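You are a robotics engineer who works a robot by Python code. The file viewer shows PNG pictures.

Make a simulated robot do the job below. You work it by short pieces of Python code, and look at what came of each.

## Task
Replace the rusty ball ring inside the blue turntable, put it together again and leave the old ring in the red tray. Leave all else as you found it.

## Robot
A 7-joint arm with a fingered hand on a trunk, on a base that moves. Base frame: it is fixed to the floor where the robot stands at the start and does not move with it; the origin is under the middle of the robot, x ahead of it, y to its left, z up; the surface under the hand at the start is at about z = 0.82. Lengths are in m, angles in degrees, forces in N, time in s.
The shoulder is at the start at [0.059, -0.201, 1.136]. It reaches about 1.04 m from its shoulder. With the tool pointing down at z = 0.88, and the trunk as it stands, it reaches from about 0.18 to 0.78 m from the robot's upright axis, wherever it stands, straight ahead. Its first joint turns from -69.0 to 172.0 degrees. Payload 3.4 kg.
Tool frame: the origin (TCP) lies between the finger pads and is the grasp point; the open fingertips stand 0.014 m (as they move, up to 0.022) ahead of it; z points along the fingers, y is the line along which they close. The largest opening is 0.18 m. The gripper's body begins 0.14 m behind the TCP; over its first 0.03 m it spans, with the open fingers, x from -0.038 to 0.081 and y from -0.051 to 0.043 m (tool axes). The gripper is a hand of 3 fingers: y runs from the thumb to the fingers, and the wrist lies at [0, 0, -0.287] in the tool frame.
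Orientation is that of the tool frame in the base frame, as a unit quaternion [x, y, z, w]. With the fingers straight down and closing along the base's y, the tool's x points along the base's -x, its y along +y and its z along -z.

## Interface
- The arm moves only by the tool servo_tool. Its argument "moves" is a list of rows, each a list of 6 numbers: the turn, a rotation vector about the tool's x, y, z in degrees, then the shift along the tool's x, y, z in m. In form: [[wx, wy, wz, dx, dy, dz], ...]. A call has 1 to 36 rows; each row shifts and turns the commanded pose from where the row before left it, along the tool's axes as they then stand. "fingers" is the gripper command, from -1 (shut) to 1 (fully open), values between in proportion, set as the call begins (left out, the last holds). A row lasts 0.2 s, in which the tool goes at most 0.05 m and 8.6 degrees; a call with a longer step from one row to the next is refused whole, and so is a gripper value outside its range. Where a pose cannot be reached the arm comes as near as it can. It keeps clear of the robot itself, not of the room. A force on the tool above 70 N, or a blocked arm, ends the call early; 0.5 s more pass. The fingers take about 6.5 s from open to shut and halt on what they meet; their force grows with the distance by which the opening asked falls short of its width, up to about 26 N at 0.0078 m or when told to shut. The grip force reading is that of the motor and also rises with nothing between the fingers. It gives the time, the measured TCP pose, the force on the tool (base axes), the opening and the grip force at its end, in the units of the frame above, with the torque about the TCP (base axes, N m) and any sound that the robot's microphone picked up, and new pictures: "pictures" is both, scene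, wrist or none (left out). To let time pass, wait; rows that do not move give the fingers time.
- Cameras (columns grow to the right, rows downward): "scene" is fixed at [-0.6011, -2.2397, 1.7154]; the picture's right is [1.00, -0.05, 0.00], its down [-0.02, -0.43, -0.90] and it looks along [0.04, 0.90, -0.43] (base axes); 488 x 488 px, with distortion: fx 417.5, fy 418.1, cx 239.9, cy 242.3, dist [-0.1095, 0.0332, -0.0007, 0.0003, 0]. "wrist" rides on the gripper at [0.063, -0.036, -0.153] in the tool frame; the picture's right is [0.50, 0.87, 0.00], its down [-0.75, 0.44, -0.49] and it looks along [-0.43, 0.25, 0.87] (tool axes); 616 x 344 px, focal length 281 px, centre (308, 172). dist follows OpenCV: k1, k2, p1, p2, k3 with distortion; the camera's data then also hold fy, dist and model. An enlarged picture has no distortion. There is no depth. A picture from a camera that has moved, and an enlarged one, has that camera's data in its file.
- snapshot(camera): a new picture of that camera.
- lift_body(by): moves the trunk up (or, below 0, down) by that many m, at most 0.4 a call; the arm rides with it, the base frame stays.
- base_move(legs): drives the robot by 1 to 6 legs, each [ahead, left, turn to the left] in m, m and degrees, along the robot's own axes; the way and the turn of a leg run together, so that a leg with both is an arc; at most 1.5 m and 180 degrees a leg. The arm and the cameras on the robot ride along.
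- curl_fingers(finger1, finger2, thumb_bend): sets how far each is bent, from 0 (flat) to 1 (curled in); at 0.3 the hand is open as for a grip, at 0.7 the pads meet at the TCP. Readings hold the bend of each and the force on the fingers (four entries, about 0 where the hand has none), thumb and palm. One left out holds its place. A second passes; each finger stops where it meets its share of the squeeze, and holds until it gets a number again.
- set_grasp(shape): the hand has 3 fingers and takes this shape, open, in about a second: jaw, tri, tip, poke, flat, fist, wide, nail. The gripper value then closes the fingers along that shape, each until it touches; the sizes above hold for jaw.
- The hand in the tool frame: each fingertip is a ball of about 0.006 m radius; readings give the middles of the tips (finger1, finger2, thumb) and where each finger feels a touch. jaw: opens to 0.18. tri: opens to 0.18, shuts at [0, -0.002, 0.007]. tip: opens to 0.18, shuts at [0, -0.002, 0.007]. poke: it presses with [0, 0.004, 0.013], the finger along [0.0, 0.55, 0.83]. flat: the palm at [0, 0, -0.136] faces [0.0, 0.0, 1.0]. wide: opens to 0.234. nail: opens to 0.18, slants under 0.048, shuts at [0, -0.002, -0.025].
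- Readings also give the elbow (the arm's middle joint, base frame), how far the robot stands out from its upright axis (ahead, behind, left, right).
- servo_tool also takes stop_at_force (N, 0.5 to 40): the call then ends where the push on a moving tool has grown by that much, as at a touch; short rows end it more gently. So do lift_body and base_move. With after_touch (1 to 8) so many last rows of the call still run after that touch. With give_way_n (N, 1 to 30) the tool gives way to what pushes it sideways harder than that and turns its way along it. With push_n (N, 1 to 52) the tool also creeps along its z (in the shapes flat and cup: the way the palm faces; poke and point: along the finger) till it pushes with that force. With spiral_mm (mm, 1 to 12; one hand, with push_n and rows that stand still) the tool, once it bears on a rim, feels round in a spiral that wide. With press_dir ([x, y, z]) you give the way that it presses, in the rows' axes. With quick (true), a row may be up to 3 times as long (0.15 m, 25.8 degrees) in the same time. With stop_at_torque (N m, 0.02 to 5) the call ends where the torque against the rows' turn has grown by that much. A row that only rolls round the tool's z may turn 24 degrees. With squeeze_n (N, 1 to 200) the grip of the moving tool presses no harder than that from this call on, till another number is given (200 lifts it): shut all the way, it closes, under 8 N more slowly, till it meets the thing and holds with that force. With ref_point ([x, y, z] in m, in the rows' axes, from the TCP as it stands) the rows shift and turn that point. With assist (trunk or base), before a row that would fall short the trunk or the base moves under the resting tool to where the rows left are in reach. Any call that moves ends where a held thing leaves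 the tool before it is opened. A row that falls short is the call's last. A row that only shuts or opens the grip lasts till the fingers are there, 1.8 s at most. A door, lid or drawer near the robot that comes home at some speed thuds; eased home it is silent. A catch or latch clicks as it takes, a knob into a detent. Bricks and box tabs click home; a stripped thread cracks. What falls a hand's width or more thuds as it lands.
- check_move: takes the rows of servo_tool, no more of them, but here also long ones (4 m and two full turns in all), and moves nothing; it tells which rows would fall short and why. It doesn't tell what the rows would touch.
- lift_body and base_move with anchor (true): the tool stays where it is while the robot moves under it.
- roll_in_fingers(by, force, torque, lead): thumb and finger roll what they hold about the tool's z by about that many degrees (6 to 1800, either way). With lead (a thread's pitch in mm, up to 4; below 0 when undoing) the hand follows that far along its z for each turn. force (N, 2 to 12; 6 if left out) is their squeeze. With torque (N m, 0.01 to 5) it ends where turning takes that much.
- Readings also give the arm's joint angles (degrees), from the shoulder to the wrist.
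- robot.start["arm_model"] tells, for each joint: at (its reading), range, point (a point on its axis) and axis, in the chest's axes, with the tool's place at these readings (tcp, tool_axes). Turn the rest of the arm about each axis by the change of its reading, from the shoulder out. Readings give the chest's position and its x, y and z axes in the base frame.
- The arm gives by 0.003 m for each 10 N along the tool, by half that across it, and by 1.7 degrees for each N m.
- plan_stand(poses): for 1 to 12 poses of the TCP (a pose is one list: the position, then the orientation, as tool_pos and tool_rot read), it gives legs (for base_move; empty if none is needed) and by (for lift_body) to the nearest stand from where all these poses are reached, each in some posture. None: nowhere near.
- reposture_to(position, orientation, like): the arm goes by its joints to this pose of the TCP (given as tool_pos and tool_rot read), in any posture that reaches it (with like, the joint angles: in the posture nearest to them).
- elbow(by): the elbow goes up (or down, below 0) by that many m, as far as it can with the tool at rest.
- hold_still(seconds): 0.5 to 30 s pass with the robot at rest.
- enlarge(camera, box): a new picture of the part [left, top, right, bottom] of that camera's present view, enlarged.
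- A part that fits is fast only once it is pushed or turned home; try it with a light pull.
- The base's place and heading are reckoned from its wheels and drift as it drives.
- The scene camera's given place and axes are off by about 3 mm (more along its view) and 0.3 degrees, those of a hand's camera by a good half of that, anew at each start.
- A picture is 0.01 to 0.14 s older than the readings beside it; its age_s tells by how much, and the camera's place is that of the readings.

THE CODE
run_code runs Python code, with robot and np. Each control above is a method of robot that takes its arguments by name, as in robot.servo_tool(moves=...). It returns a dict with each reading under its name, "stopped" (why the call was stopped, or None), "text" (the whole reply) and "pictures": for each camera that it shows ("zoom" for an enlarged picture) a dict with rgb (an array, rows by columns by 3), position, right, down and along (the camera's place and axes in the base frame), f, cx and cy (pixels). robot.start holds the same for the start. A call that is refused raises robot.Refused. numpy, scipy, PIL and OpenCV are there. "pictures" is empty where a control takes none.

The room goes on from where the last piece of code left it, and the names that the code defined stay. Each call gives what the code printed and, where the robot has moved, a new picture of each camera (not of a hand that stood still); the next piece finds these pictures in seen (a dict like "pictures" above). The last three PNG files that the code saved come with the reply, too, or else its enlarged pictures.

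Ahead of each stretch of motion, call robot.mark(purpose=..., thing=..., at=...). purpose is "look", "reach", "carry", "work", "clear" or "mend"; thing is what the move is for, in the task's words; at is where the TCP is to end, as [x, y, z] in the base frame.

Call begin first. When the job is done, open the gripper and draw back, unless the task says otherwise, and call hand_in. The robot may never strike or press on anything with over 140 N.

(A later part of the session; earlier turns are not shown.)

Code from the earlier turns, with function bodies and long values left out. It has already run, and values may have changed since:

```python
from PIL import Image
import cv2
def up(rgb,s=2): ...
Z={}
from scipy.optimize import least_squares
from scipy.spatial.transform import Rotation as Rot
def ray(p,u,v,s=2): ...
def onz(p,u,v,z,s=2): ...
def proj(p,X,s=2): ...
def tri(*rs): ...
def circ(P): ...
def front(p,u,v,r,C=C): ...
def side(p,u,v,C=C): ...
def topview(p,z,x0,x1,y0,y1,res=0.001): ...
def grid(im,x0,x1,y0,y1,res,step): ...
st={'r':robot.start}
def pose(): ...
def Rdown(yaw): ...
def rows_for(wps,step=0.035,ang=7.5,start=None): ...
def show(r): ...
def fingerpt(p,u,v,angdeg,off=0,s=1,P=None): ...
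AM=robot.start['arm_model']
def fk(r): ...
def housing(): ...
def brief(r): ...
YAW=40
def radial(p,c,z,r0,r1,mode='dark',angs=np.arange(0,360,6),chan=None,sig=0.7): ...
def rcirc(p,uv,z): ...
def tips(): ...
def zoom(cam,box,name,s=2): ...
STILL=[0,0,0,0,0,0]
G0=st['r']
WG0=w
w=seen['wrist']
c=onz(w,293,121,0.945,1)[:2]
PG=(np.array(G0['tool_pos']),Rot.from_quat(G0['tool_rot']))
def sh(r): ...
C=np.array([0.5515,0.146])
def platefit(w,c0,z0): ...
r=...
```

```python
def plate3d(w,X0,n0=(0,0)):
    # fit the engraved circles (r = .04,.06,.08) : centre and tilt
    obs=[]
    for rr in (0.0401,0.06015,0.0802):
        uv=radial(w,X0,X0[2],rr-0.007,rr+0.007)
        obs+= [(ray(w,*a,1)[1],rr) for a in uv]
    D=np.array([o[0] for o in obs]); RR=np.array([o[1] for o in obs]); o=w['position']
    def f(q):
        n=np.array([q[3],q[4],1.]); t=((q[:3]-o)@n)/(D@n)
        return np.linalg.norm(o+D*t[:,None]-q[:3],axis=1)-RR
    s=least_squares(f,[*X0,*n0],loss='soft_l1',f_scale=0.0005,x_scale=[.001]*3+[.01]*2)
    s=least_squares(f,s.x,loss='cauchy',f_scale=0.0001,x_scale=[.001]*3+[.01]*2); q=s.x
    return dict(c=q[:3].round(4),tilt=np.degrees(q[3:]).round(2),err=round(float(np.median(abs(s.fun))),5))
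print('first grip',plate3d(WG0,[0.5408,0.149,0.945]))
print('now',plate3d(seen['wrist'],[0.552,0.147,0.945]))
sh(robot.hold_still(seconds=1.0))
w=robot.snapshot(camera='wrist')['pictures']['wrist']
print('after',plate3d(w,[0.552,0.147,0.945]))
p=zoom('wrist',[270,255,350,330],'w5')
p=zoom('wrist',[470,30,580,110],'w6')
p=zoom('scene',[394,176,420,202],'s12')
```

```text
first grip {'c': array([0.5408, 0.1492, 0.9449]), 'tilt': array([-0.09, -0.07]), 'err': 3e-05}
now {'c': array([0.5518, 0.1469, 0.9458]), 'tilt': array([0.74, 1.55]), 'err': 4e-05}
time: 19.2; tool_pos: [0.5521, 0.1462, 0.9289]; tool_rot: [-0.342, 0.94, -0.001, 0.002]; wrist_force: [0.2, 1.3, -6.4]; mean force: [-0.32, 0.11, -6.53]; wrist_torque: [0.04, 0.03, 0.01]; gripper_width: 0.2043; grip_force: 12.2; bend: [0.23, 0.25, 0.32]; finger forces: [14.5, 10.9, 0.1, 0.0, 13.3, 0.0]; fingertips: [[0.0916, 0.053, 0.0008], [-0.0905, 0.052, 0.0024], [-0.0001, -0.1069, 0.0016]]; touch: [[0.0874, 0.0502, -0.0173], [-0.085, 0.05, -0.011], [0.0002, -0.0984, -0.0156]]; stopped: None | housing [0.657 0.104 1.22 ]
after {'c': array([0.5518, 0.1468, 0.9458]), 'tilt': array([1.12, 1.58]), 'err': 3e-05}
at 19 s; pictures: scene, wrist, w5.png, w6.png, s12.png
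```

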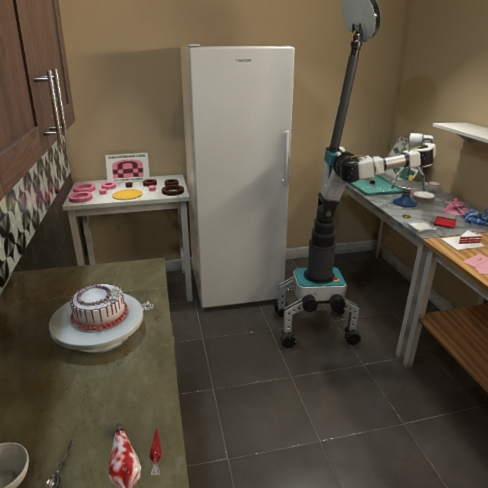

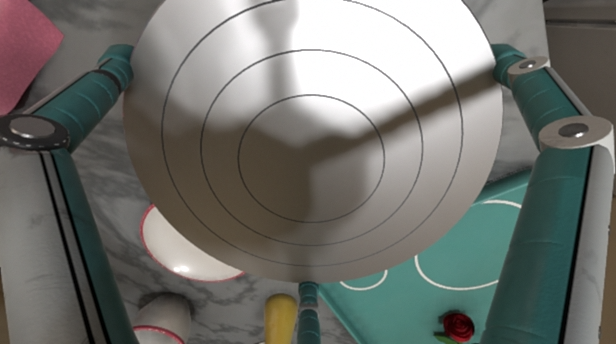

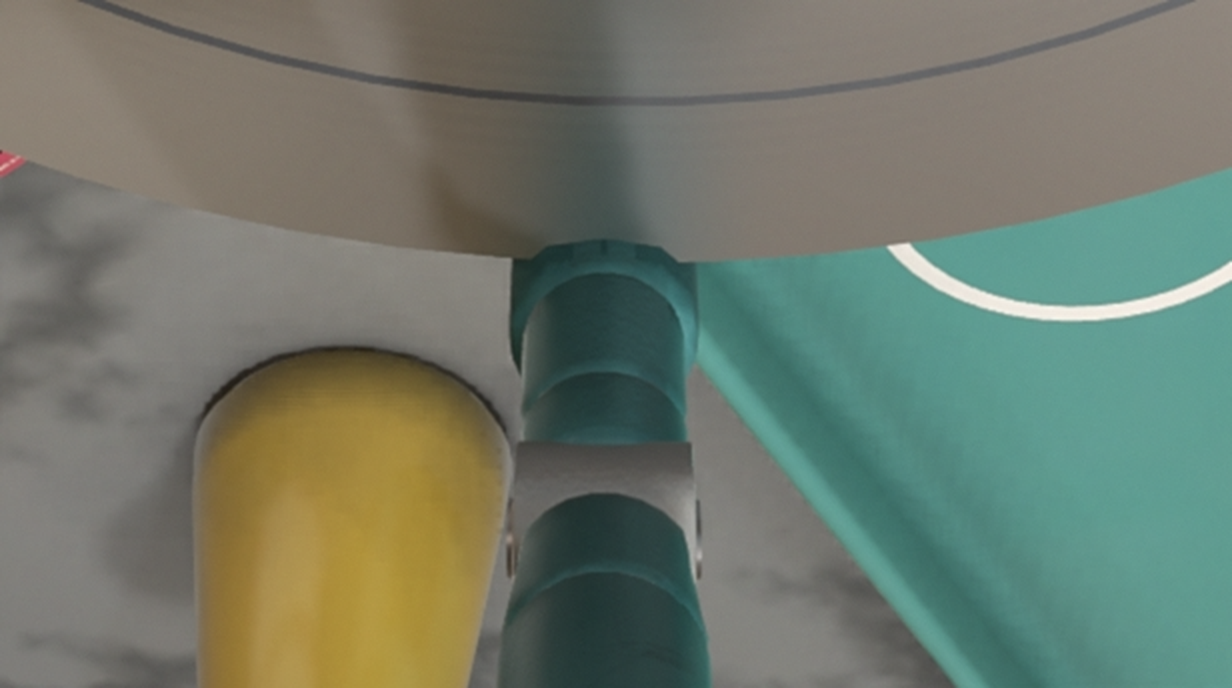

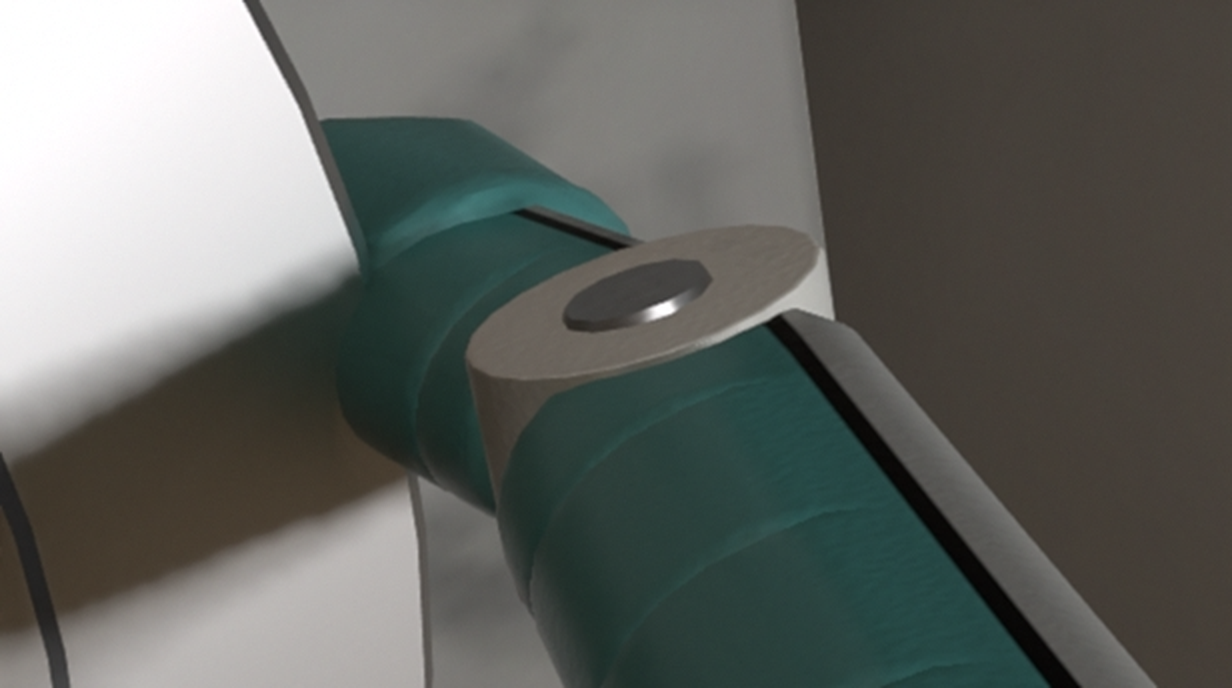

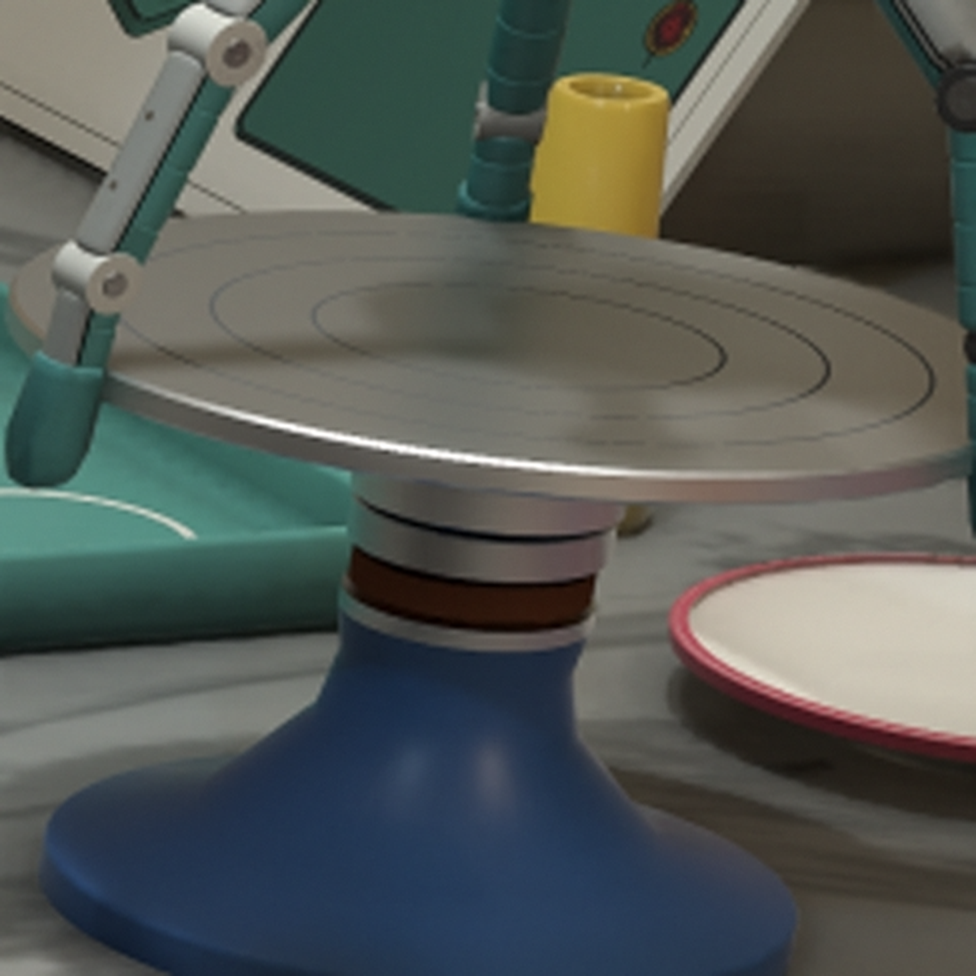

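```python
p=zoom('scene',[384,176,402,194],'s13')
q=zoom('scene',[414,180,432,198],'s14')
pp,RR=pose()
for nm,cam,a in (('s13',p,30),('s14',q,-90)):
    im=np.array(up(cam['rgb'],2)); e=np.array([np.cos(np.radians(a)),np.sin(np.radians(a)),0])
    for rr in (0.09,0.1,0.11):
        uv=proj(cam,RR.apply([e*rr+[0,0,-0.1],e*rr+[0,0,0.02]])+pp).round().astype(int); cv2.line(im,tuple(map(int,uv[0])),tuple(map(int,uv[1])),(255,0,0),1)
    for zz in (-0.08,-0.06,-0.04,-0.02,0):
        uv=proj(cam,RR.apply([e*0.08+[0,0,zz],e*0.12+[0,0,zz]])+pp).round().astype(int); cv2.line(im,tuple(map(int,uv[0])),tuple(map(int,uv[1])),(255,255,0),1)
    Image.fromarray(im).save(nm+'.png')
```

```text
at 19 s; pictures: s13.png, s14.png
```

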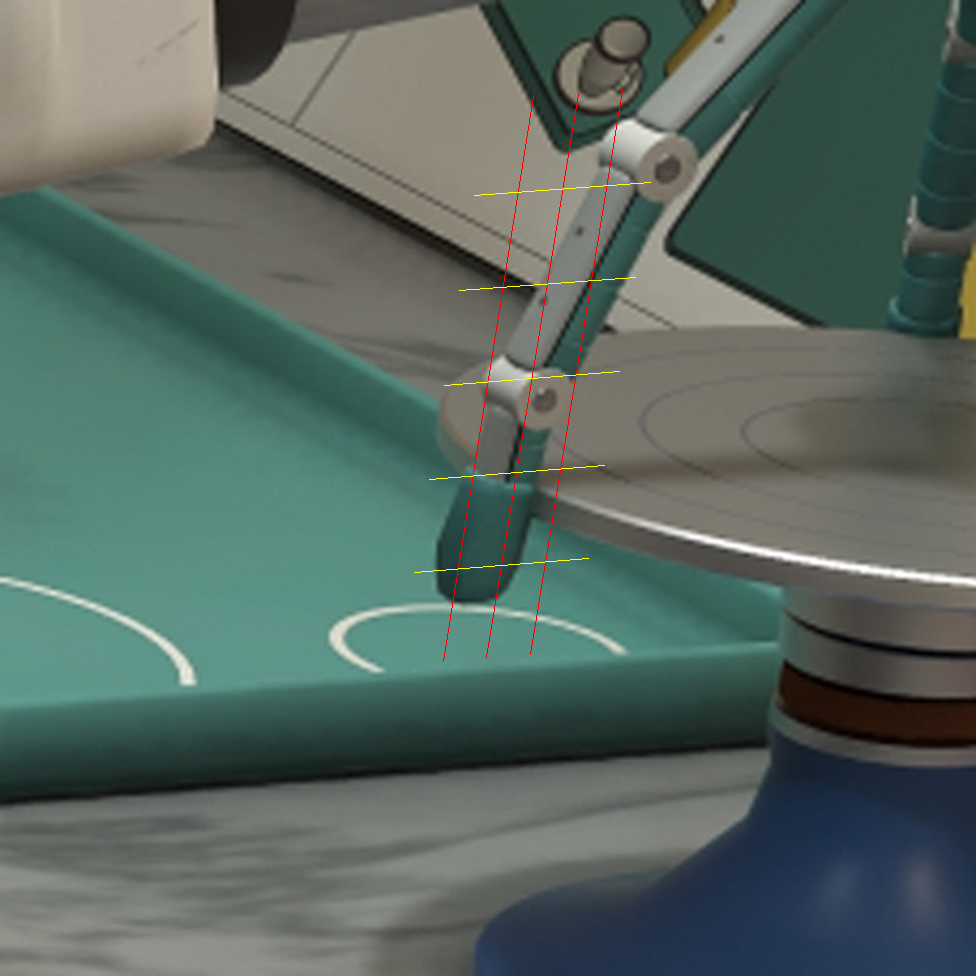

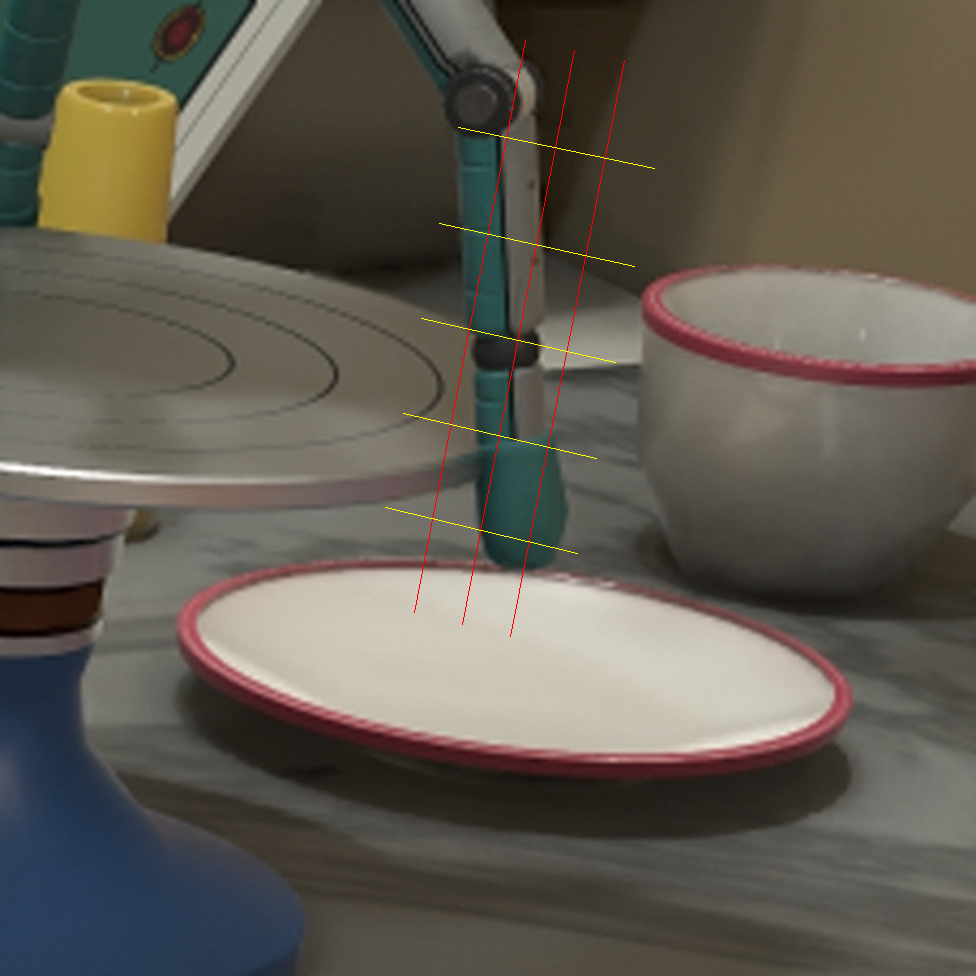

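```python
def rel(dp=(0,0,0),rv=(0,0,0),n=1):
    p,R=pose()
    return [[*map(float,R.inv().apply(rv)/n),*map(float,R.inv().apply(dp)/n)]]*n
def pl(r,z):
    p,R=pose()
    d=plate3d(r['pictures']['wrist'],[p[0],p[1],p[2]+z]); print(d,'in tool',R.inv().apply(d['c']-p).round(4)); return d
r=sh(robot.servo_tool(moves=[STILL]*2,fingers=-1,squeeze_n=25,pictures='wrist')); d=pl(r,0.017)
if r['grip_force']>10 and not r['stopped']:
    t=d['tilt']
    r=sh(robot.servo_tool(moves=rel([0,0,0.004],[t[1],-t[0],0],3)+[STILL]*2,pictures='wrist')); d=pl(r,0.017)
p=zoom('scene',[384,170,432,212],'s15')
```

```text
time: 19.9; tool_pos: [0.553, 0.1455, 0.9301]; tool_rot: [-0.342, 0.94, -0.002, 0.002]; wrist_force: [0.0, -0.1, -4.7]; mean force: [-0.01, -0.45, -5.98]; wrist_torque: [-0.01, -0.06, -0.03]; gripper_width: 0.2056; grip_force: 24.4; bend: [0.24, 0.25, 0.33]; finger forces: [29.6, 24.7, 0.0, 0.0, 29.7, 0.0]; fingertips: [[0.0906, 0.0534, 0.0014], [-0.0884, 0.0527, 0.0019], [0.0004, -0.104, 0.0014]]; touch: [[0.0871, 0.0516, -0.017], [-0.0863, 0.0504, -0.0107], [0.0001, -0.0969, -0.0149]]; stopped: None | housing [0.657 0.104 1.22 ]
{'c': array([0.5523, 0.1482, 0.9458]), 'tilt': array([1.14, 1.45]), 'err': 2e-05} in tool [-0.0012  0.0024 -0.0157]
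time: 21.1; tool_pos: [0.552, 0.146, 0.9318]; tool_rot: [-0.342, 0.94, 0.009, 0.014]; wrist_force: [1.5, -0.7, -6.2]; mean force: [1.23, -1.09, -6.25]; wrist_torque: [0.02, -0.05, 0.0]; gripper_width: 0.2055; grip_force: 25.1; bend: [0.24, 0.26, 0.33]; finger forces: [29.0, 23.1, 0.0, 0.0, 29.8, 0.0]; fingertips: [[0.0906, 0.0534, 0.0014], [-0.0884, 0.0527, 0.0019], [0.0004, -0.104, 0.0014]]; touch: [[0.0864, 0.051, -0.0168], [-0.0864, 0.0497, -0.0048], [-0.0007, -0.0979, -0.0141]]; stopped: None | housing [0.653 0.098 1.223]
{'c': array([0.5518, 0.1479, 0.9457]), 'tilt': array([1.09, 1.5 ]), 'err': 3e-05} in tool [-0.0015  0.0017 -0.0138]
at 21 s; pictures: scene, wrist, s15.png
```

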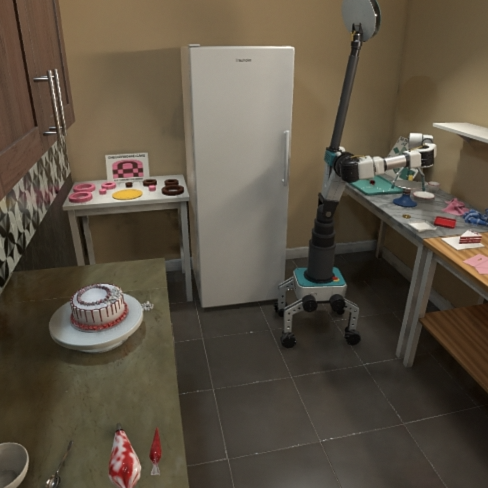

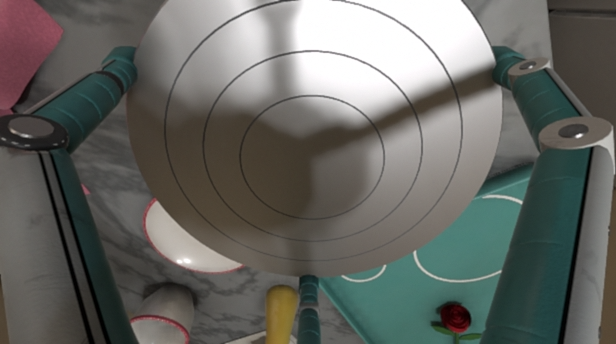

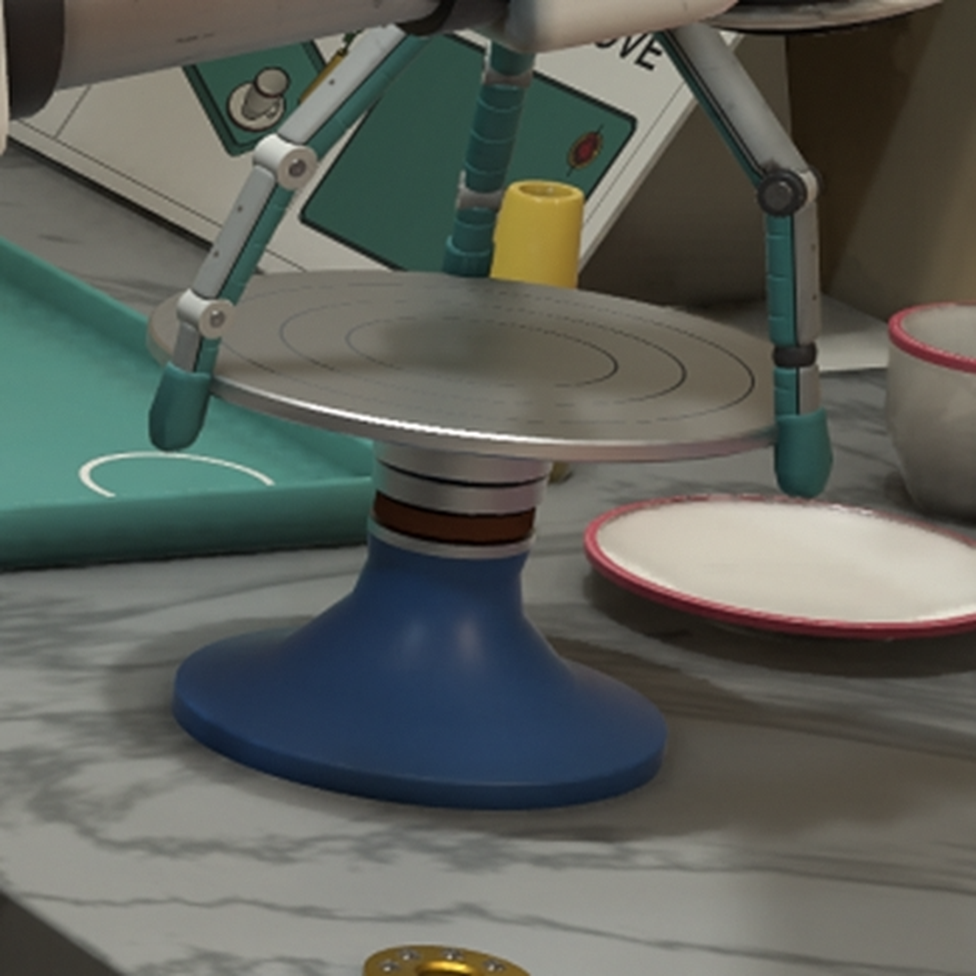

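```python
C=np.array([0.552,0.147])
def Rfork(phi,pitch,roll=0):
    f=np.radians(phi);t=np.radians(pitch)
    z=np.array([np.cos(f)*np.cos(t),np.sin(f)*np.cos(t),-np.sin(t)])
    y=np.array([-np.cos(f)*np.sin(t),-np.sin(f)*np.sin(t),-np.cos(t)])
    return Rot.from_matrix(np.c_[np.cross(y,z),y,z])*Rot.from_euler('z',roll,degrees=True)
def U(phi): return np.array([np.cos(np.radians(phi)),np.sin(np.radians(phi))])
PD=np.array([0.43,0.055])
for phi in [45,55,65,75]:
    u=U(phi);Q=Rfork(phi,6)
    wps=[([*C,0.99],Rdown(YAW)),([*(C-0.135*u),1.0],Q),([*(C-0.125*u),0.945],Q),([*(C+0.01*u),0.945],Q),([*(C+0.01*u),1.0],Q),([*(PD+0.01*u),1.0],Q),([*(PD+0.01*u),0.86],Q),([*(PD-0.12*u),0.86],Q),([*(PD-0.12*u),0.93],Q),([*C,0.99],Rdown(YAW+40))]
    rows=rows_for(wps,step=0.2,ang=20)
    print(phi,len(rows),np.degrees((Rdown(YAW).inv()*Q).magnitude()),robot.check_move(moves=rows)['text'])
# base profile, stack heights and table edge (before the shift the axis was at .5408,.1492)
C0=np.array([0.5405,0.1487])
for a in [(612,420),(616,470),(640,505),(680,537),(378,370),(358,428),(315,460),(270,487)]: print(a,side(Z['s2'],*a,C0))
for n,a,r in [('line',(520,269),.025),('mid bottom',(516,311),.025),('ring bottom',(510,357),.024),('wash top',(508,361),.025),('wash bottom',(505,379),.025),('base bottom',(470,758),.075),('base lip',(474,720),.075),('plate top',(540,208),.1),('plate bot',(537,240),.1)]:
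    print(n,front(Z['s2'],*a,r,C0).round(4))
print('edge',[onz(Z['w2'],*a,0.82).round(3) for a in [(700,0),(975,122),(1215,226)]],[onz(Z['w3'],*a,0.82).round(3) for a in [(1090,0),(1135,200)]])
print('new ring',tri(ray(Z['s1'],536,869),ray(Z['w2'],853,297)))
```

```text
45 19 119.7270541886327 would fall short: row 6, 7, 8, 9, 11, 12, 14, 15, 16, 17, 18, 19 (row 6: joint 4 at its end (1 is at the shoulder); short by 0.018 m and 14.0 degrees; another posture of the arm reaches the last pose; with assist the robot looks for a place from which the rows are in reach)
fingertips at the last pose, as now bent (base frame): [[0.484, 0.067, 0.992], [0.516, 0.244, 0.99], [0.654, 0.129, 0.992]]
55 21 126.2047290040371 would fall short: row 7, 8, 9, 16, 17, 18, 19, 20, 21 (row 7: joint 4 at its end (1 is at the shoulder); short by 0.021 m and 18.0 degrees; another posture of the arm reaches the last pose; with assist the robot looks for a place from which the rows are in reach)
fingertips at the last pose, as now bent (base frame): [[0.484, 0.066, 0.991], [0.515, 0.244, 0.989], [0.654, 0.129, 0.991]]
65 21 132.93222115488334 would fall short: row 16, 17, 18, 19, 20, 21 (row 16: joint 4 at its end (1 is at the shoulder); short by 0.037 m and 15.0 degrees; another posture of the arm reaches the last pose; with assist the robot looks for a place from which the rows are in reach)
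fingertips at the last pose, as now bent (base frame): [[0.484, 0.067, 0.991], [0.516, 0.244, 0.989], [0.654, 0.129, 0.991]]
75 21 139.86266524043847 would fall short: row 16 (row 16: joint 3, 5 at its end (1 is at the shoulder); short by 0.035 m and 16.0 degrees; another posture of the arm reaches the last pose; with assist the robot looks for a place from which the rows are in reach)
fingertips at the last pose, as now bent (base frame): [[0.484, 0.066, 0.991], [0.516, 0.244, 0.99], [0.654, 0.129, 0.991]]
(612, 420) [-0.0232  0.8714]
(616, 470) [-0.0258  0.8607]
(640, 505) [-0.0316  0.8538]
(680, 537) [-0.0405  0.848 ]
(378, 370) [0.0239 0.8761]
(358, 428) [0.0259 0.863 ]
(315, 460) [0.0332 0.8549]
(270, 487) [0.0411 0.8479]
line [0.5298 0.1261 0.9092]
mid bottom [0.5305 0.1258 0.9001]
ring bottom [0.5313 0.1265 0.8898]
wash top [0.5306 0.1257 0.8892]
wash bottom [0.5307 0.1257 0.8853]
base bottom [0.515  0.0782 0.8195]
base lip [0.5145 0.0784 0.8278]
plate top [0.499  0.0577 0.9452]
plate bot [0.4995 0.0575 0.9386]
edge [array([ 0.402, -0.192,  0.82 ]), array([ 0.384, -0.08 ,  0.82 ]), array([0.366, 0.029, 0.82 ])] [array([0.353, 0.119, 0.82 ]), array([0.341, 0.193, 0.82 ])]
new ring (array([ 0.46332966, -0.08643228,  0.82901441]), [np.float64(7.76862898703992e-05), np.float64(7.768628987026333e-05)])
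at 21 s; pictures: scene, wrist
```

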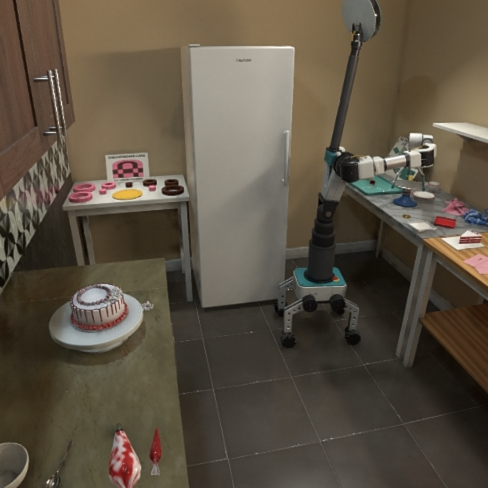

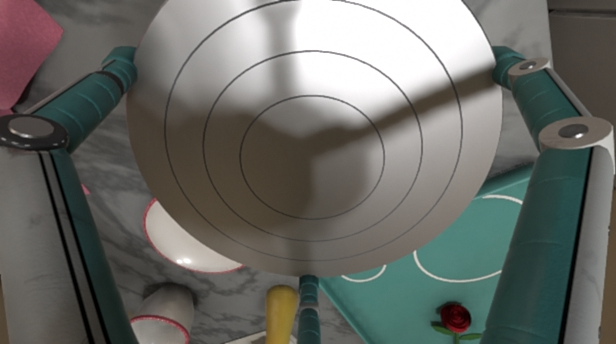

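```python
RNG=np.array(AM['range']); AXS=np.array(AM['axis']); AXS/=np.linalg.norm(AXS,axis=1)[:,None]; PTS=np.array(AM['point']); AT=np.array(AM['at'])
def rod(a,t):
    K=np.array([[0,-a[2],a[1]],[a[2],0,-a[0]],[-a[1],a[0],0]]); return np.eye(3)+np.sin(t)*K+(1-np.cos(t))*K@K
def FK(q,c,Cx):
    R=Cx.copy(); t=c.copy(); P=[];A=[]
    for i in range(7):
        pt=R@PTS[i]+t; ax=R@AXS[i]; P.append(pt);A.append(ax)
        Ri=rod(ax/np.linalg.norm(ax),np.radians(q[i]-AT[i])); t=Ri@(t-pt)+pt; R=Ri@R
    return R@AM['tcp']+t,R@np.array(AM['tool_axes']).T,np.array(P),np.array(A)
def track(q,wps,c,Cx,n=12):
    q=np.array(q,float); p,Rm,_,_=FK(q,c,Cx); R=Rot.from_matrix(Rm)
    for w in wps:
        tp=np.array(w[0]);Q=w[1]; rv=(R.inv()*Q).as_rotvec(); m6=999
        for k in range(1,n+1):
            pk=p+(tp-p)*k/n; Rk=(R*Rot.from_rotvec(rv*k/n)).as_matrix()
            for it in range(8):
                x,Rm,P,A=FK(q,c,Cx); e=np.r_[pk-x,0.3*Rot.from_matrix(Rk@Rm.T).as_rotvec()]
                J=np.r_[np.cross(A,x-P).T,0.3*A.T]
                q=np.clip(q+np.degrees(J.T@np.linalg.solve(J@J.T+1e-4*np.eye(6),e)),RNG[:,0],RNG[:,1])
            m6=min(m6,abs(q[5]))
        print('  ',tp.round(3),q.round(),'err',np.linalg.norm(e).round(3),'elb',P[3].round(2),'hous',(P[5]-0.12*A[5]).round(2),'min6',round(m6))
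        p,R=tp,Q
c=np.array(st['r']['chest position']);Cx=np.array(st['r']['chest axes']).T
for dz in [0.15]:
  for phi in [30,45,60]:
    u=U(phi);Q=Rfork(phi,6); print(dz,phi)
    wps=[([*(C-0.135*u),1.0],Q),([*(C-0.125*u),0.945],Q),([*(C+0.01*u),0.945],Q),([*(PD+0.01*u),1.0],Q),([*(PD+0.01*u),0.86],Q),([*(PD-0.12*u),0.86],Q),([*(PD-0.12*u),0.93],Q),([*C,0.99],Rdown(phi+90))]
    track(st['r']['joint angles'],wps,c+[0,0,dz],Cx)
p=zoom('scene',[270,110,470,310],'s16')
```

```text
0.15 30
   [0.435 0.08  1.   ] [ 109.  -23. -147.  140. -164.  115.  163.] err 0.1 elb [ 0.41 -0.03  1.33] hous [0.15 0.04 1.08] min6 81
   [0.444 0.084 0.945] [ 101.  -23. -147.  132. -164.  115.  163.] err 0.103 elb [ 0.41 -0.03  1.28] hous [0.16 0.08 1.05] min6 115
   [0.561 0.152 0.945] [ 110.  -23. -147.  116. -164.   99.  162.] err 0.091 elb [ 0.41 -0.03  1.33] hous [0.27 0.13 1.04] min6 99
   [0.439 0.06  1.   ] [ 108.  -23. -147.  142. -164.  115.  165.] err 0.103 elb [ 0.41 -0.03  1.32] hous [0.15 0.04 1.08] min6 101
   [0.439 0.06  0.86 ] [  89.  -23. -147.  123. -164.  115.  165.] err 0.146 elb [ 0.4  -0.03  1.21] hous [0.14 0.11 1.  ] min6 115
   [ 0.326 -0.005  0.86 ] [  69.  -23. -147.  139. -164.  115.  165.] err 0.331 elb [ 0.35 -0.03  1.1 ] hous [0.   0.05 1.06] min6 115
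   [ 0.326 -0.005  0.93 ] [  71.  -23. -147.  144. -164.  115.  163.] err 0.352 elb [ 0.36 -0.03  1.11] hous [0.   0.03 1.08] min6 115
   [0.552 0.147 0.99 ] [ 150.  -23. -147.   83. -164.  -46.  172.] err 0.14 elb [ 0.3  -0.03  1.54] hous [0.5  0.22 1.38] min6 9
0.15 45
   [0.457 0.052 1.   ] [ 113.  -23. -147.  144. -164.  115.  172.] err 0.147 elb [ 0.4  -0.03  1.36] hous [0.15 0.03 1.1 ] min6 76
   [0.464 0.059 0.945] [ 106.  -23. -147.  139. -164.  115.  172.] err 0.168 elb [ 0.41 -0.03  1.31] hous [0.15 0.05 1.07] min6 115
   [0.559 0.154 0.945] [ 113.  -23. -147.  122. -164.   99.  172.] err 0.174 elb [ 0.4  -0.03  1.35] hous [0.25 0.11 1.06] min6 99
   [0.437 0.062 1.   ] [ 111.  -23. -147.  144. -164.  115.  172.] err 0.156 elb [ 0.4  -0.03  1.34] hous [0.15 0.03 1.1 ] min6 101
   [0.437 0.062 0.86 ] [  92.  -23. -147.  129. -164.  115.  172.] err 0.212 elb [ 0.4  -0.03  1.23] hous [0.13 0.09 1.02] min6 115
   [ 0.345 -0.03   0.86 ] [  76.  -23. -147.  144. -164.  115.  172.] err 0.34 elb [ 0.38 -0.03  1.14] hous [0.02 0.03 1.08] min6 115
   [ 0.345 -0.03   0.93 ] [  82.  -23. -147.  144. -164.  115.  172.] err 0.313 elb [ 0.39 -0.03  1.17] hous [0.04 0.03 1.08] min6 115
   [0.552 0.147 0.99 ] [ 147.  -23. -147.   81. -164.  -49.  170.] err 0.141 elb [ 0.31 -0.03  1.53] hous [0.51 0.22 1.37] min6 6
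0.15 60
   [0.485 0.03  1.   ] [  42.   63.  -64.  126. -164.   -1.   41.] err 0.001 elb [ 0.19 -0.53  1.13] hous [ 0.42 -0.26  1.11] min6 1
   [0.49  0.039 0.945] [  37.   58.  -65.  118. -164.   -5.   35.] err 0.0 elb [ 0.19 -0.51  1.1 ] hous [ 0.44 -0.25  1.04] min6 1
   [0.557 0.156 0.945] [  48.   39.  -70.  107. -164.    4.   35.] err 0.0 elb [ 0.28 -0.42  1.05] hous [ 0.5  -0.13  1.04] min6 0
   [0.435 0.064 1.   ] [  30.   59.  -56.  133. -164.    6.   33.] err 0.0 elb [ 0.16 -0.51  1.09] hous [ 0.38 -0.23  1.1 ] min6 4
   [0.435 0.064 0.86 ] [  23.   51.  -61.  111. -164.  -11.   21.] err 0.0 elb [ 0.14 -0.48  1.04] hous [ 0.39 -0.24  0.93] min6 1
   [ 0.37  -0.049  0.86 ] [   9.   67.  -55.  114. -160.  -26.   17.] err 0.0 elb [ 0.08 -0.54  1.11] hous [ 0.33 -0.35  0.93] min6 12
   [ 0.37  -0.049  0.93 ] [   8.   74.  -50.  125. -154.  -21.   16.] err 0.0 elb [ 0.08 -0.56  1.16] hous [ 0.33 -0.35  0.99] min6 21
   [0.552 0.147 0.99 ] [ 98.   4. -91.  72. -89.  89.   7.] err 0.0 elb [ 0.45 -0.19  1.29] hous [0.66 0.1  1.28] min6 6
at 21 s; pictures: s16.png
```

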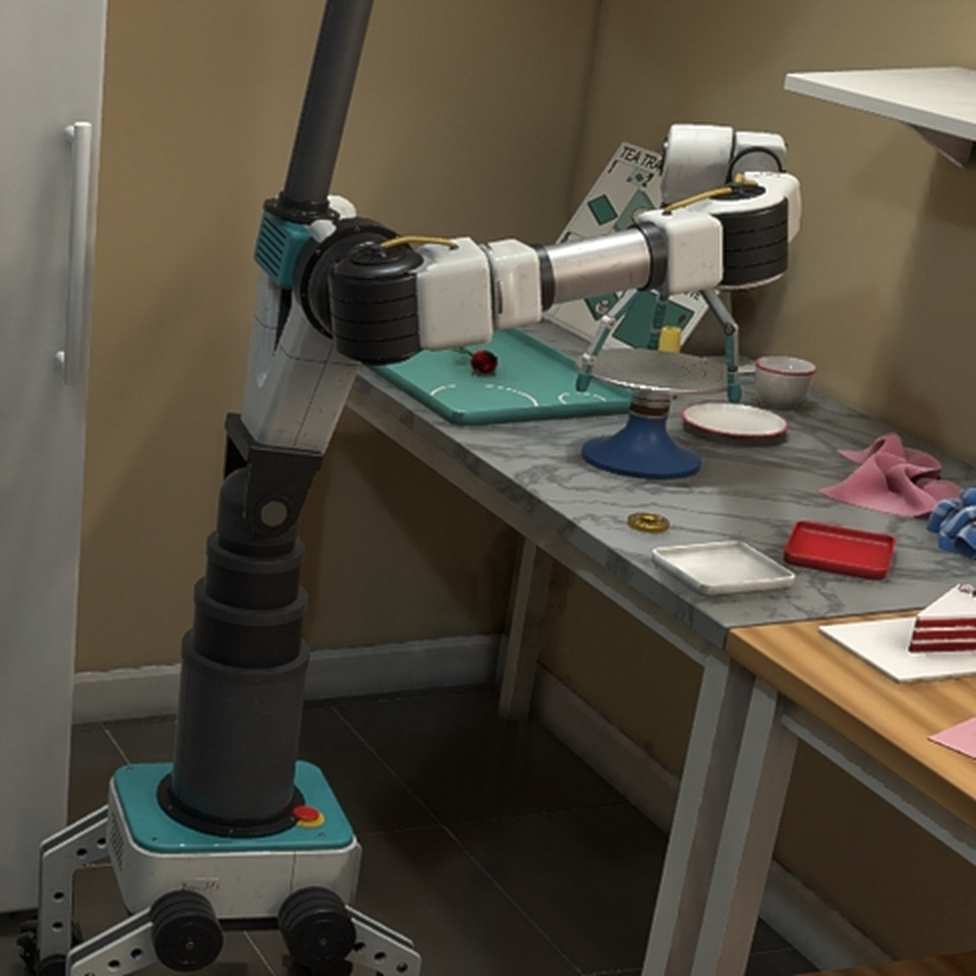

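```python
robot.mark(purpose='mend',thing='plate of the blue turntable',at=[0.552,0.146,1.04])
r=sh(robot.servo_tool(moves=rows_for([([0.552,0.146,0.929],Rdown(YAW),0.002)])+[STILL]*3,fingers=1,pictures='wrist')); d=pl(r,0.017)
if r['gripper_width']>0.22 and max(r['finger forces'])<1:
    r=show(robot.lift_body(by=0.12))
    PD=np.array([0.415,0.065])
    for phi in [55,60,65,70,75]:
        u=U(phi);Q=Rfork(phi,6)
        wps=[([*(C-0.135*u),1.0],Q),([*(C-0.125*u),0.945],Q),([*(C+0.01*u),0.945],Q),([*(C+0.01*u),1.0],Q),([*(PD+0.01*u),1.0],Q),([*(PD+0.01*u),0.86],Q),([*(PD-0.115*u),0.86],Q),([*(PD-0.115*u),0.93],Q),([*C,0.99],Rdown(YAW+40))]
        rows=rows_for(wps,step=0.2,ang=20)
        print(phi,len(rows),robot.check_move(moves=rows)['text'].split('\n')[0])
```

```text
time: 22.3; tool_pos: [0.5518, 0.1459, 0.9306]; tool_rot: [-0.342, 0.94, -0.001, -0.001]; wrist_force: [0.1, 0.4, 0.1]; mean force: [0.26, -0.33, 0.18]; wrist_torque: [-0.01, 0.0, -0.03]; gripper_width: 0.2333; grip_force: 0.0; bend: [0.11, 0.11, 0.31]; finger forces: [0.1, 0.1, 0.0, 0.0, 0.1, 0.0]; fingertips: [[0.1069, 0.0622, -0.01], [-0.1073, 0.0624, -0.0088], [0.0002, -0.1255, -0.0095]]; stopped: None | housing [0.657 0.105 1.221]
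{'c': array([0.5516, 0.1471, 0.9437]), 'tilt': array([-0.16, -0.05]), 'err': 4e-05} in tool [-0.0006  0.001  -0.0131]
time: 24.5
tool_pos: [0.5517, 0.1467, 1.05]
tool_rot: [-0.342, 0.94, -0.002, 0.003]
wrist_force: [-0.3, 0.3, -0.6]
wrist_torque: [0.03, -0.04, 0.0]
gripper_width: 0.2337
grip_force: 0.1
shape: wide
bend: [0.11, 0.11, 0.31]
finger forces: [0.1, 0.1, 0.0, 0.0, 0.0, 0.1]
fingertips: [[0.1069, 0.0622, -0.01], [-0.1077, 0.0621, -0.01], [0.0002, -0.1255, -0.0095]]
joint angles: [101.2, 1.6, -92.5, 63.5, -81.1, 92.3, 111.8]
elbow: [0.4083, -0.1814, 1.3194]
trunk travel left (down, up): [-0.365, 0.178]
robot x, y, heading: [-0.0024, -0.003, 0.0]
stands out: [0.657, 0.255, 0.272, 0.266]
chest position: [0.0126, -0.0018, 1.2588]
chest axes: [[0.9995, 0.0, -0.0317], [0.0, 1.0, 0.0014], [0.0317, -0.0014, 0.9995]]
55 20 every row is in reach
60 20 every row is in reach
65 20 every row is in reach
70 20 every row is in reach
75 20 every row is in reach
at 24 s; pictures: scene, wrist
```

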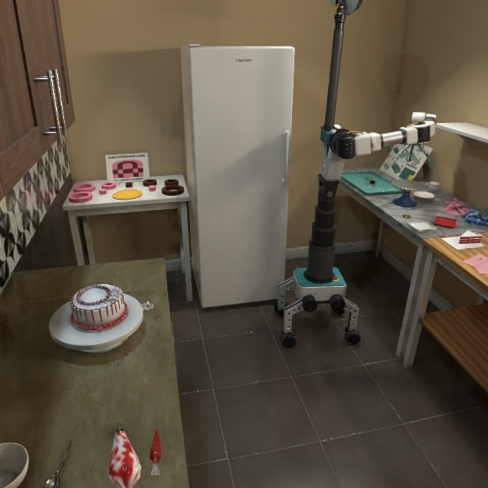

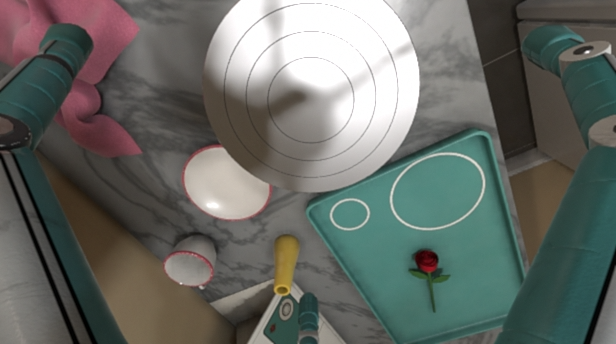

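```python
print(plate3d(seen['wrist'],[0.552,0.147,0.945]))
PHI=62;u=U(PHI);Q=Rfork(PHI,6)
def sim(rows):
    p,R=pose();out=[]
    for r_ in rows:
        p=p+R.apply(r_[3:]);R=R*Rot.from_rotvec(np.radians(r_[:3]));out.append((p,R))
    return out
rows=rows_for([([*(C-0.135*u),0.985],Q),([*(C-0.13*u),0.955],Q,0.015)],ang=7)
E=np.array([[.866,.5,0],[-.866,.5,0],[0,-1,0]])
cl=[]
for i,(p,R) in enumerate(sim(rows)):
    rr=max(0.046,0.124-0.018*0.2*i)
    T=np.r_[R.apply(E*rr+[0,0,0.007])+p,R.apply(E*0.08+[0,0,-0.085])+p]
    dd=np.hypot(np.maximum(np.linalg.norm(T[:,:2]-C,axis=1)-0.1,0),np.maximum(T[:,2]-0.945,0)); cl.append(dd.min())
    print(i,p.round(3),(p+R.apply([0,0,-0.287])).round(2),dd.min().round(3))
t=robot.check_move(moves=rows)['text'];print(t)
if min(cl)>0.02 and t.startswith('every'):
    robot.mark(purpose='reach',thing='plate of the blue turntable',at=[*(C+0.01*u),0.95])
    r=show(robot.servo_tool(moves=rows,fingers=-0.316)); print(housing())
    p=zoom('scene',[372,165,436,229],'s17')
```

```text
{'c': array([0.552 , 0.1473, 0.9444]), 'tilt': array([-0.21, -0.04]), 'err': 6e-05}
0 [0.548 0.14  1.047] [0.52 0.14 1.33] 0.088
1 [0.545 0.134 1.043] [0.49 0.13 1.33] 0.075
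2 [0.542 0.128 1.04 ] [0.47 0.11 1.32] 0.064
3 [0.538 0.122 1.036] [0.44 0.1  1.31] 0.055
4 [0.535 0.115 1.033] [0.42 0.08 1.29] 0.047
5 [0.532 0.109 1.029] [0.4  0.06 1.28] 0.041
6 [0.528 0.103 1.026] [0.38 0.04 1.26] 0.038
7 [0.525 0.097 1.023] [0.36 0.02 1.24] 0.036
8 [0.522 0.09  1.019] [ 0.34 -0.    1.22] 0.035
9 [0.519 0.084 1.016] [ 0.33 -0.03  1.2 ] 0.035
10 [0.515 0.078 1.012] [ 0.32 -0.05  1.18] 0.036
11 [0.512 0.072 1.009] [ 0.32 -0.07  1.16] 0.037
12 [0.509 0.065 1.006] [ 0.31 -0.1   1.14] 0.038
13 [0.505 0.059 1.002] [ 0.31 -0.12  1.12] 0.038
14 [0.502 0.053 0.999] [ 0.32 -0.14  1.09] 0.036
15 [0.499 0.047 0.995] [ 0.32 -0.17  1.07] 0.033
16 [0.495 0.04  0.992] [ 0.33 -0.19  1.05] 0.034
17 [0.492 0.034 0.988] [ 0.34 -0.21  1.03] 0.037
18 [0.489 0.028 0.985] [ 0.35 -0.22  1.01] 0.042
19 [0.489 0.029 0.975] [ 0.36 -0.22  1.  ] 0.038
20 [0.49  0.031 0.965] [ 0.36 -0.22  0.99] 0.035
21 [0.491 0.032 0.955] [ 0.36 -0.22  0.98] 0.032
every row is in reach
fingertips at the last pose, as now bent (base frame): [[0.578, -0.034, 0.896], [0.388, 0.066, 0.897], [0.493, 0.034, 1.082]]
time: 29.4
tool_pos: [0.4894, 0.0301, 0.9564]
tool_rot: [0.722, -0.18, 0.16, -0.648]
wrist_force: [-0.7, 0.2, 0.0]
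wrist_torque: [0.0, 0.0, 0.01]
gripper_width: 0.0797
grip_force: 0.2
shape: wide
bend: [0.52, 0.52, 0.52]
finger forces: [0.0, 0.0, 0.0, 0.0, 0.0, 0.1]
fingertips: [[0.0403, 0.0234, 0.0075], [-0.0396, 0.0228, 0.0066], [0.0006, -0.0464, 0.007]]
joint angles: [48.1, 59.7, -74.8, 118.9, -165.0, -4.8, 44.7]
elbow: [0.1953, -0.5173, 1.1089]
joints allow a turn about the tool's z of: [180.0, -210.0]
trunk travel left (down, up): [-0.365, 0.178]
robot x, y, heading: [-0.0024, -0.003, 0.0]
stands out: [0.539, 0.255, 0.236, 0.599]
chest position: [0.0102, -0.0046, 1.2577]
chest axes: [[0.9995, 0.0001, -0.0309], [0.0001, 1.0, 0.0047], [0.0309, -0.0047, 0.9995]]
[ 0.431 -0.249  1.074]
at 29 s; pictures: scene, wrist, s17.png
```

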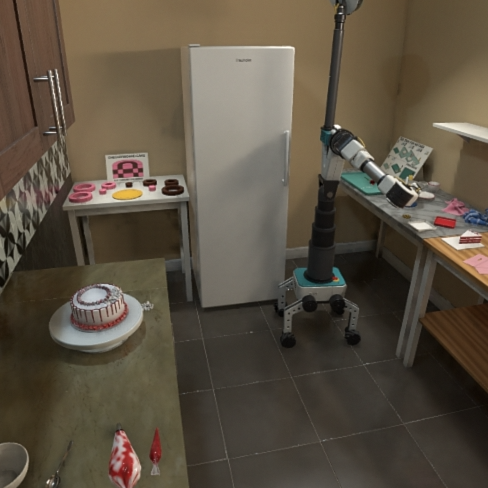

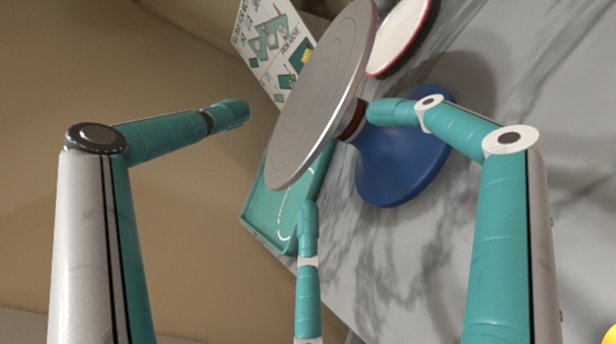

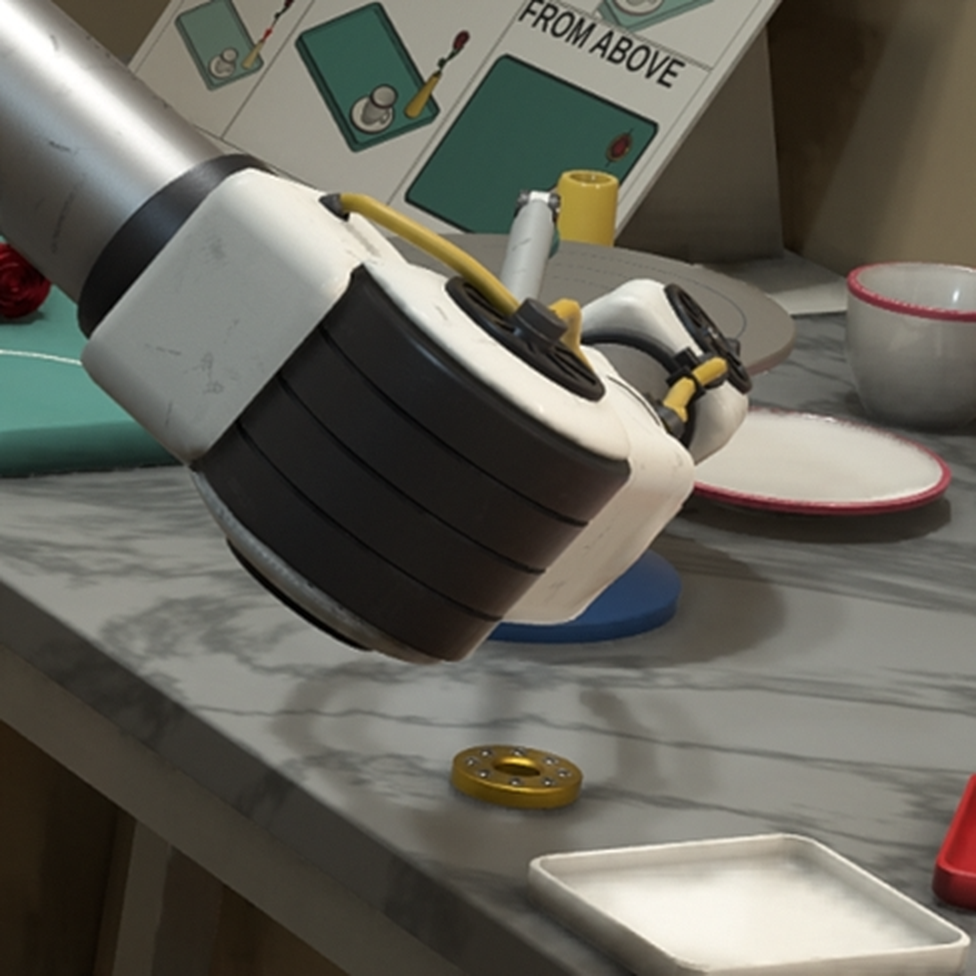

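```python
def upright(p,target,f=1500,size=(1000,700)):
    o=p['position']; a=np.array(target)-o; a/=np.linalg.norm(a)
    rt=np.cross(a,[0,0,1]); rt/=np.linalg.norm(rt); dn=np.cross(a,rt)
    uu,vv=np.meshgrid(np.arange(size[0]),np.arange(size[1]))
    D=a+((uu-size[0]/2)/f)[...,None]*rt+((vv-size[1]/2)/f)[...,None]*dn
    uv=proj(p,o+D.reshape(-1,3),1).reshape(size[1],size[0],2).astype(np.float32)
    return dict(rgb=cv2.remap(p['rgb'],uv[...,0],uv[...,1],cv2.INTER_CUBIC),position=o,right=rt,down=dn,along=a,f=f,cx=size[0]/2,cy=size[1]/2)
p=zoom('wrist',[230,0,470,215],'w7')
V=upright(p,[*C,0.91],1100); Image.fromarray(V['rgb']).save('v.png')
q=zoom('wrist',[360,80,550,170],'w8')
q=zoom('wrist',[55,80,260,170],'w9')
```

```text
at 29 s; pictures: v.png, w8.png, w9.png
```

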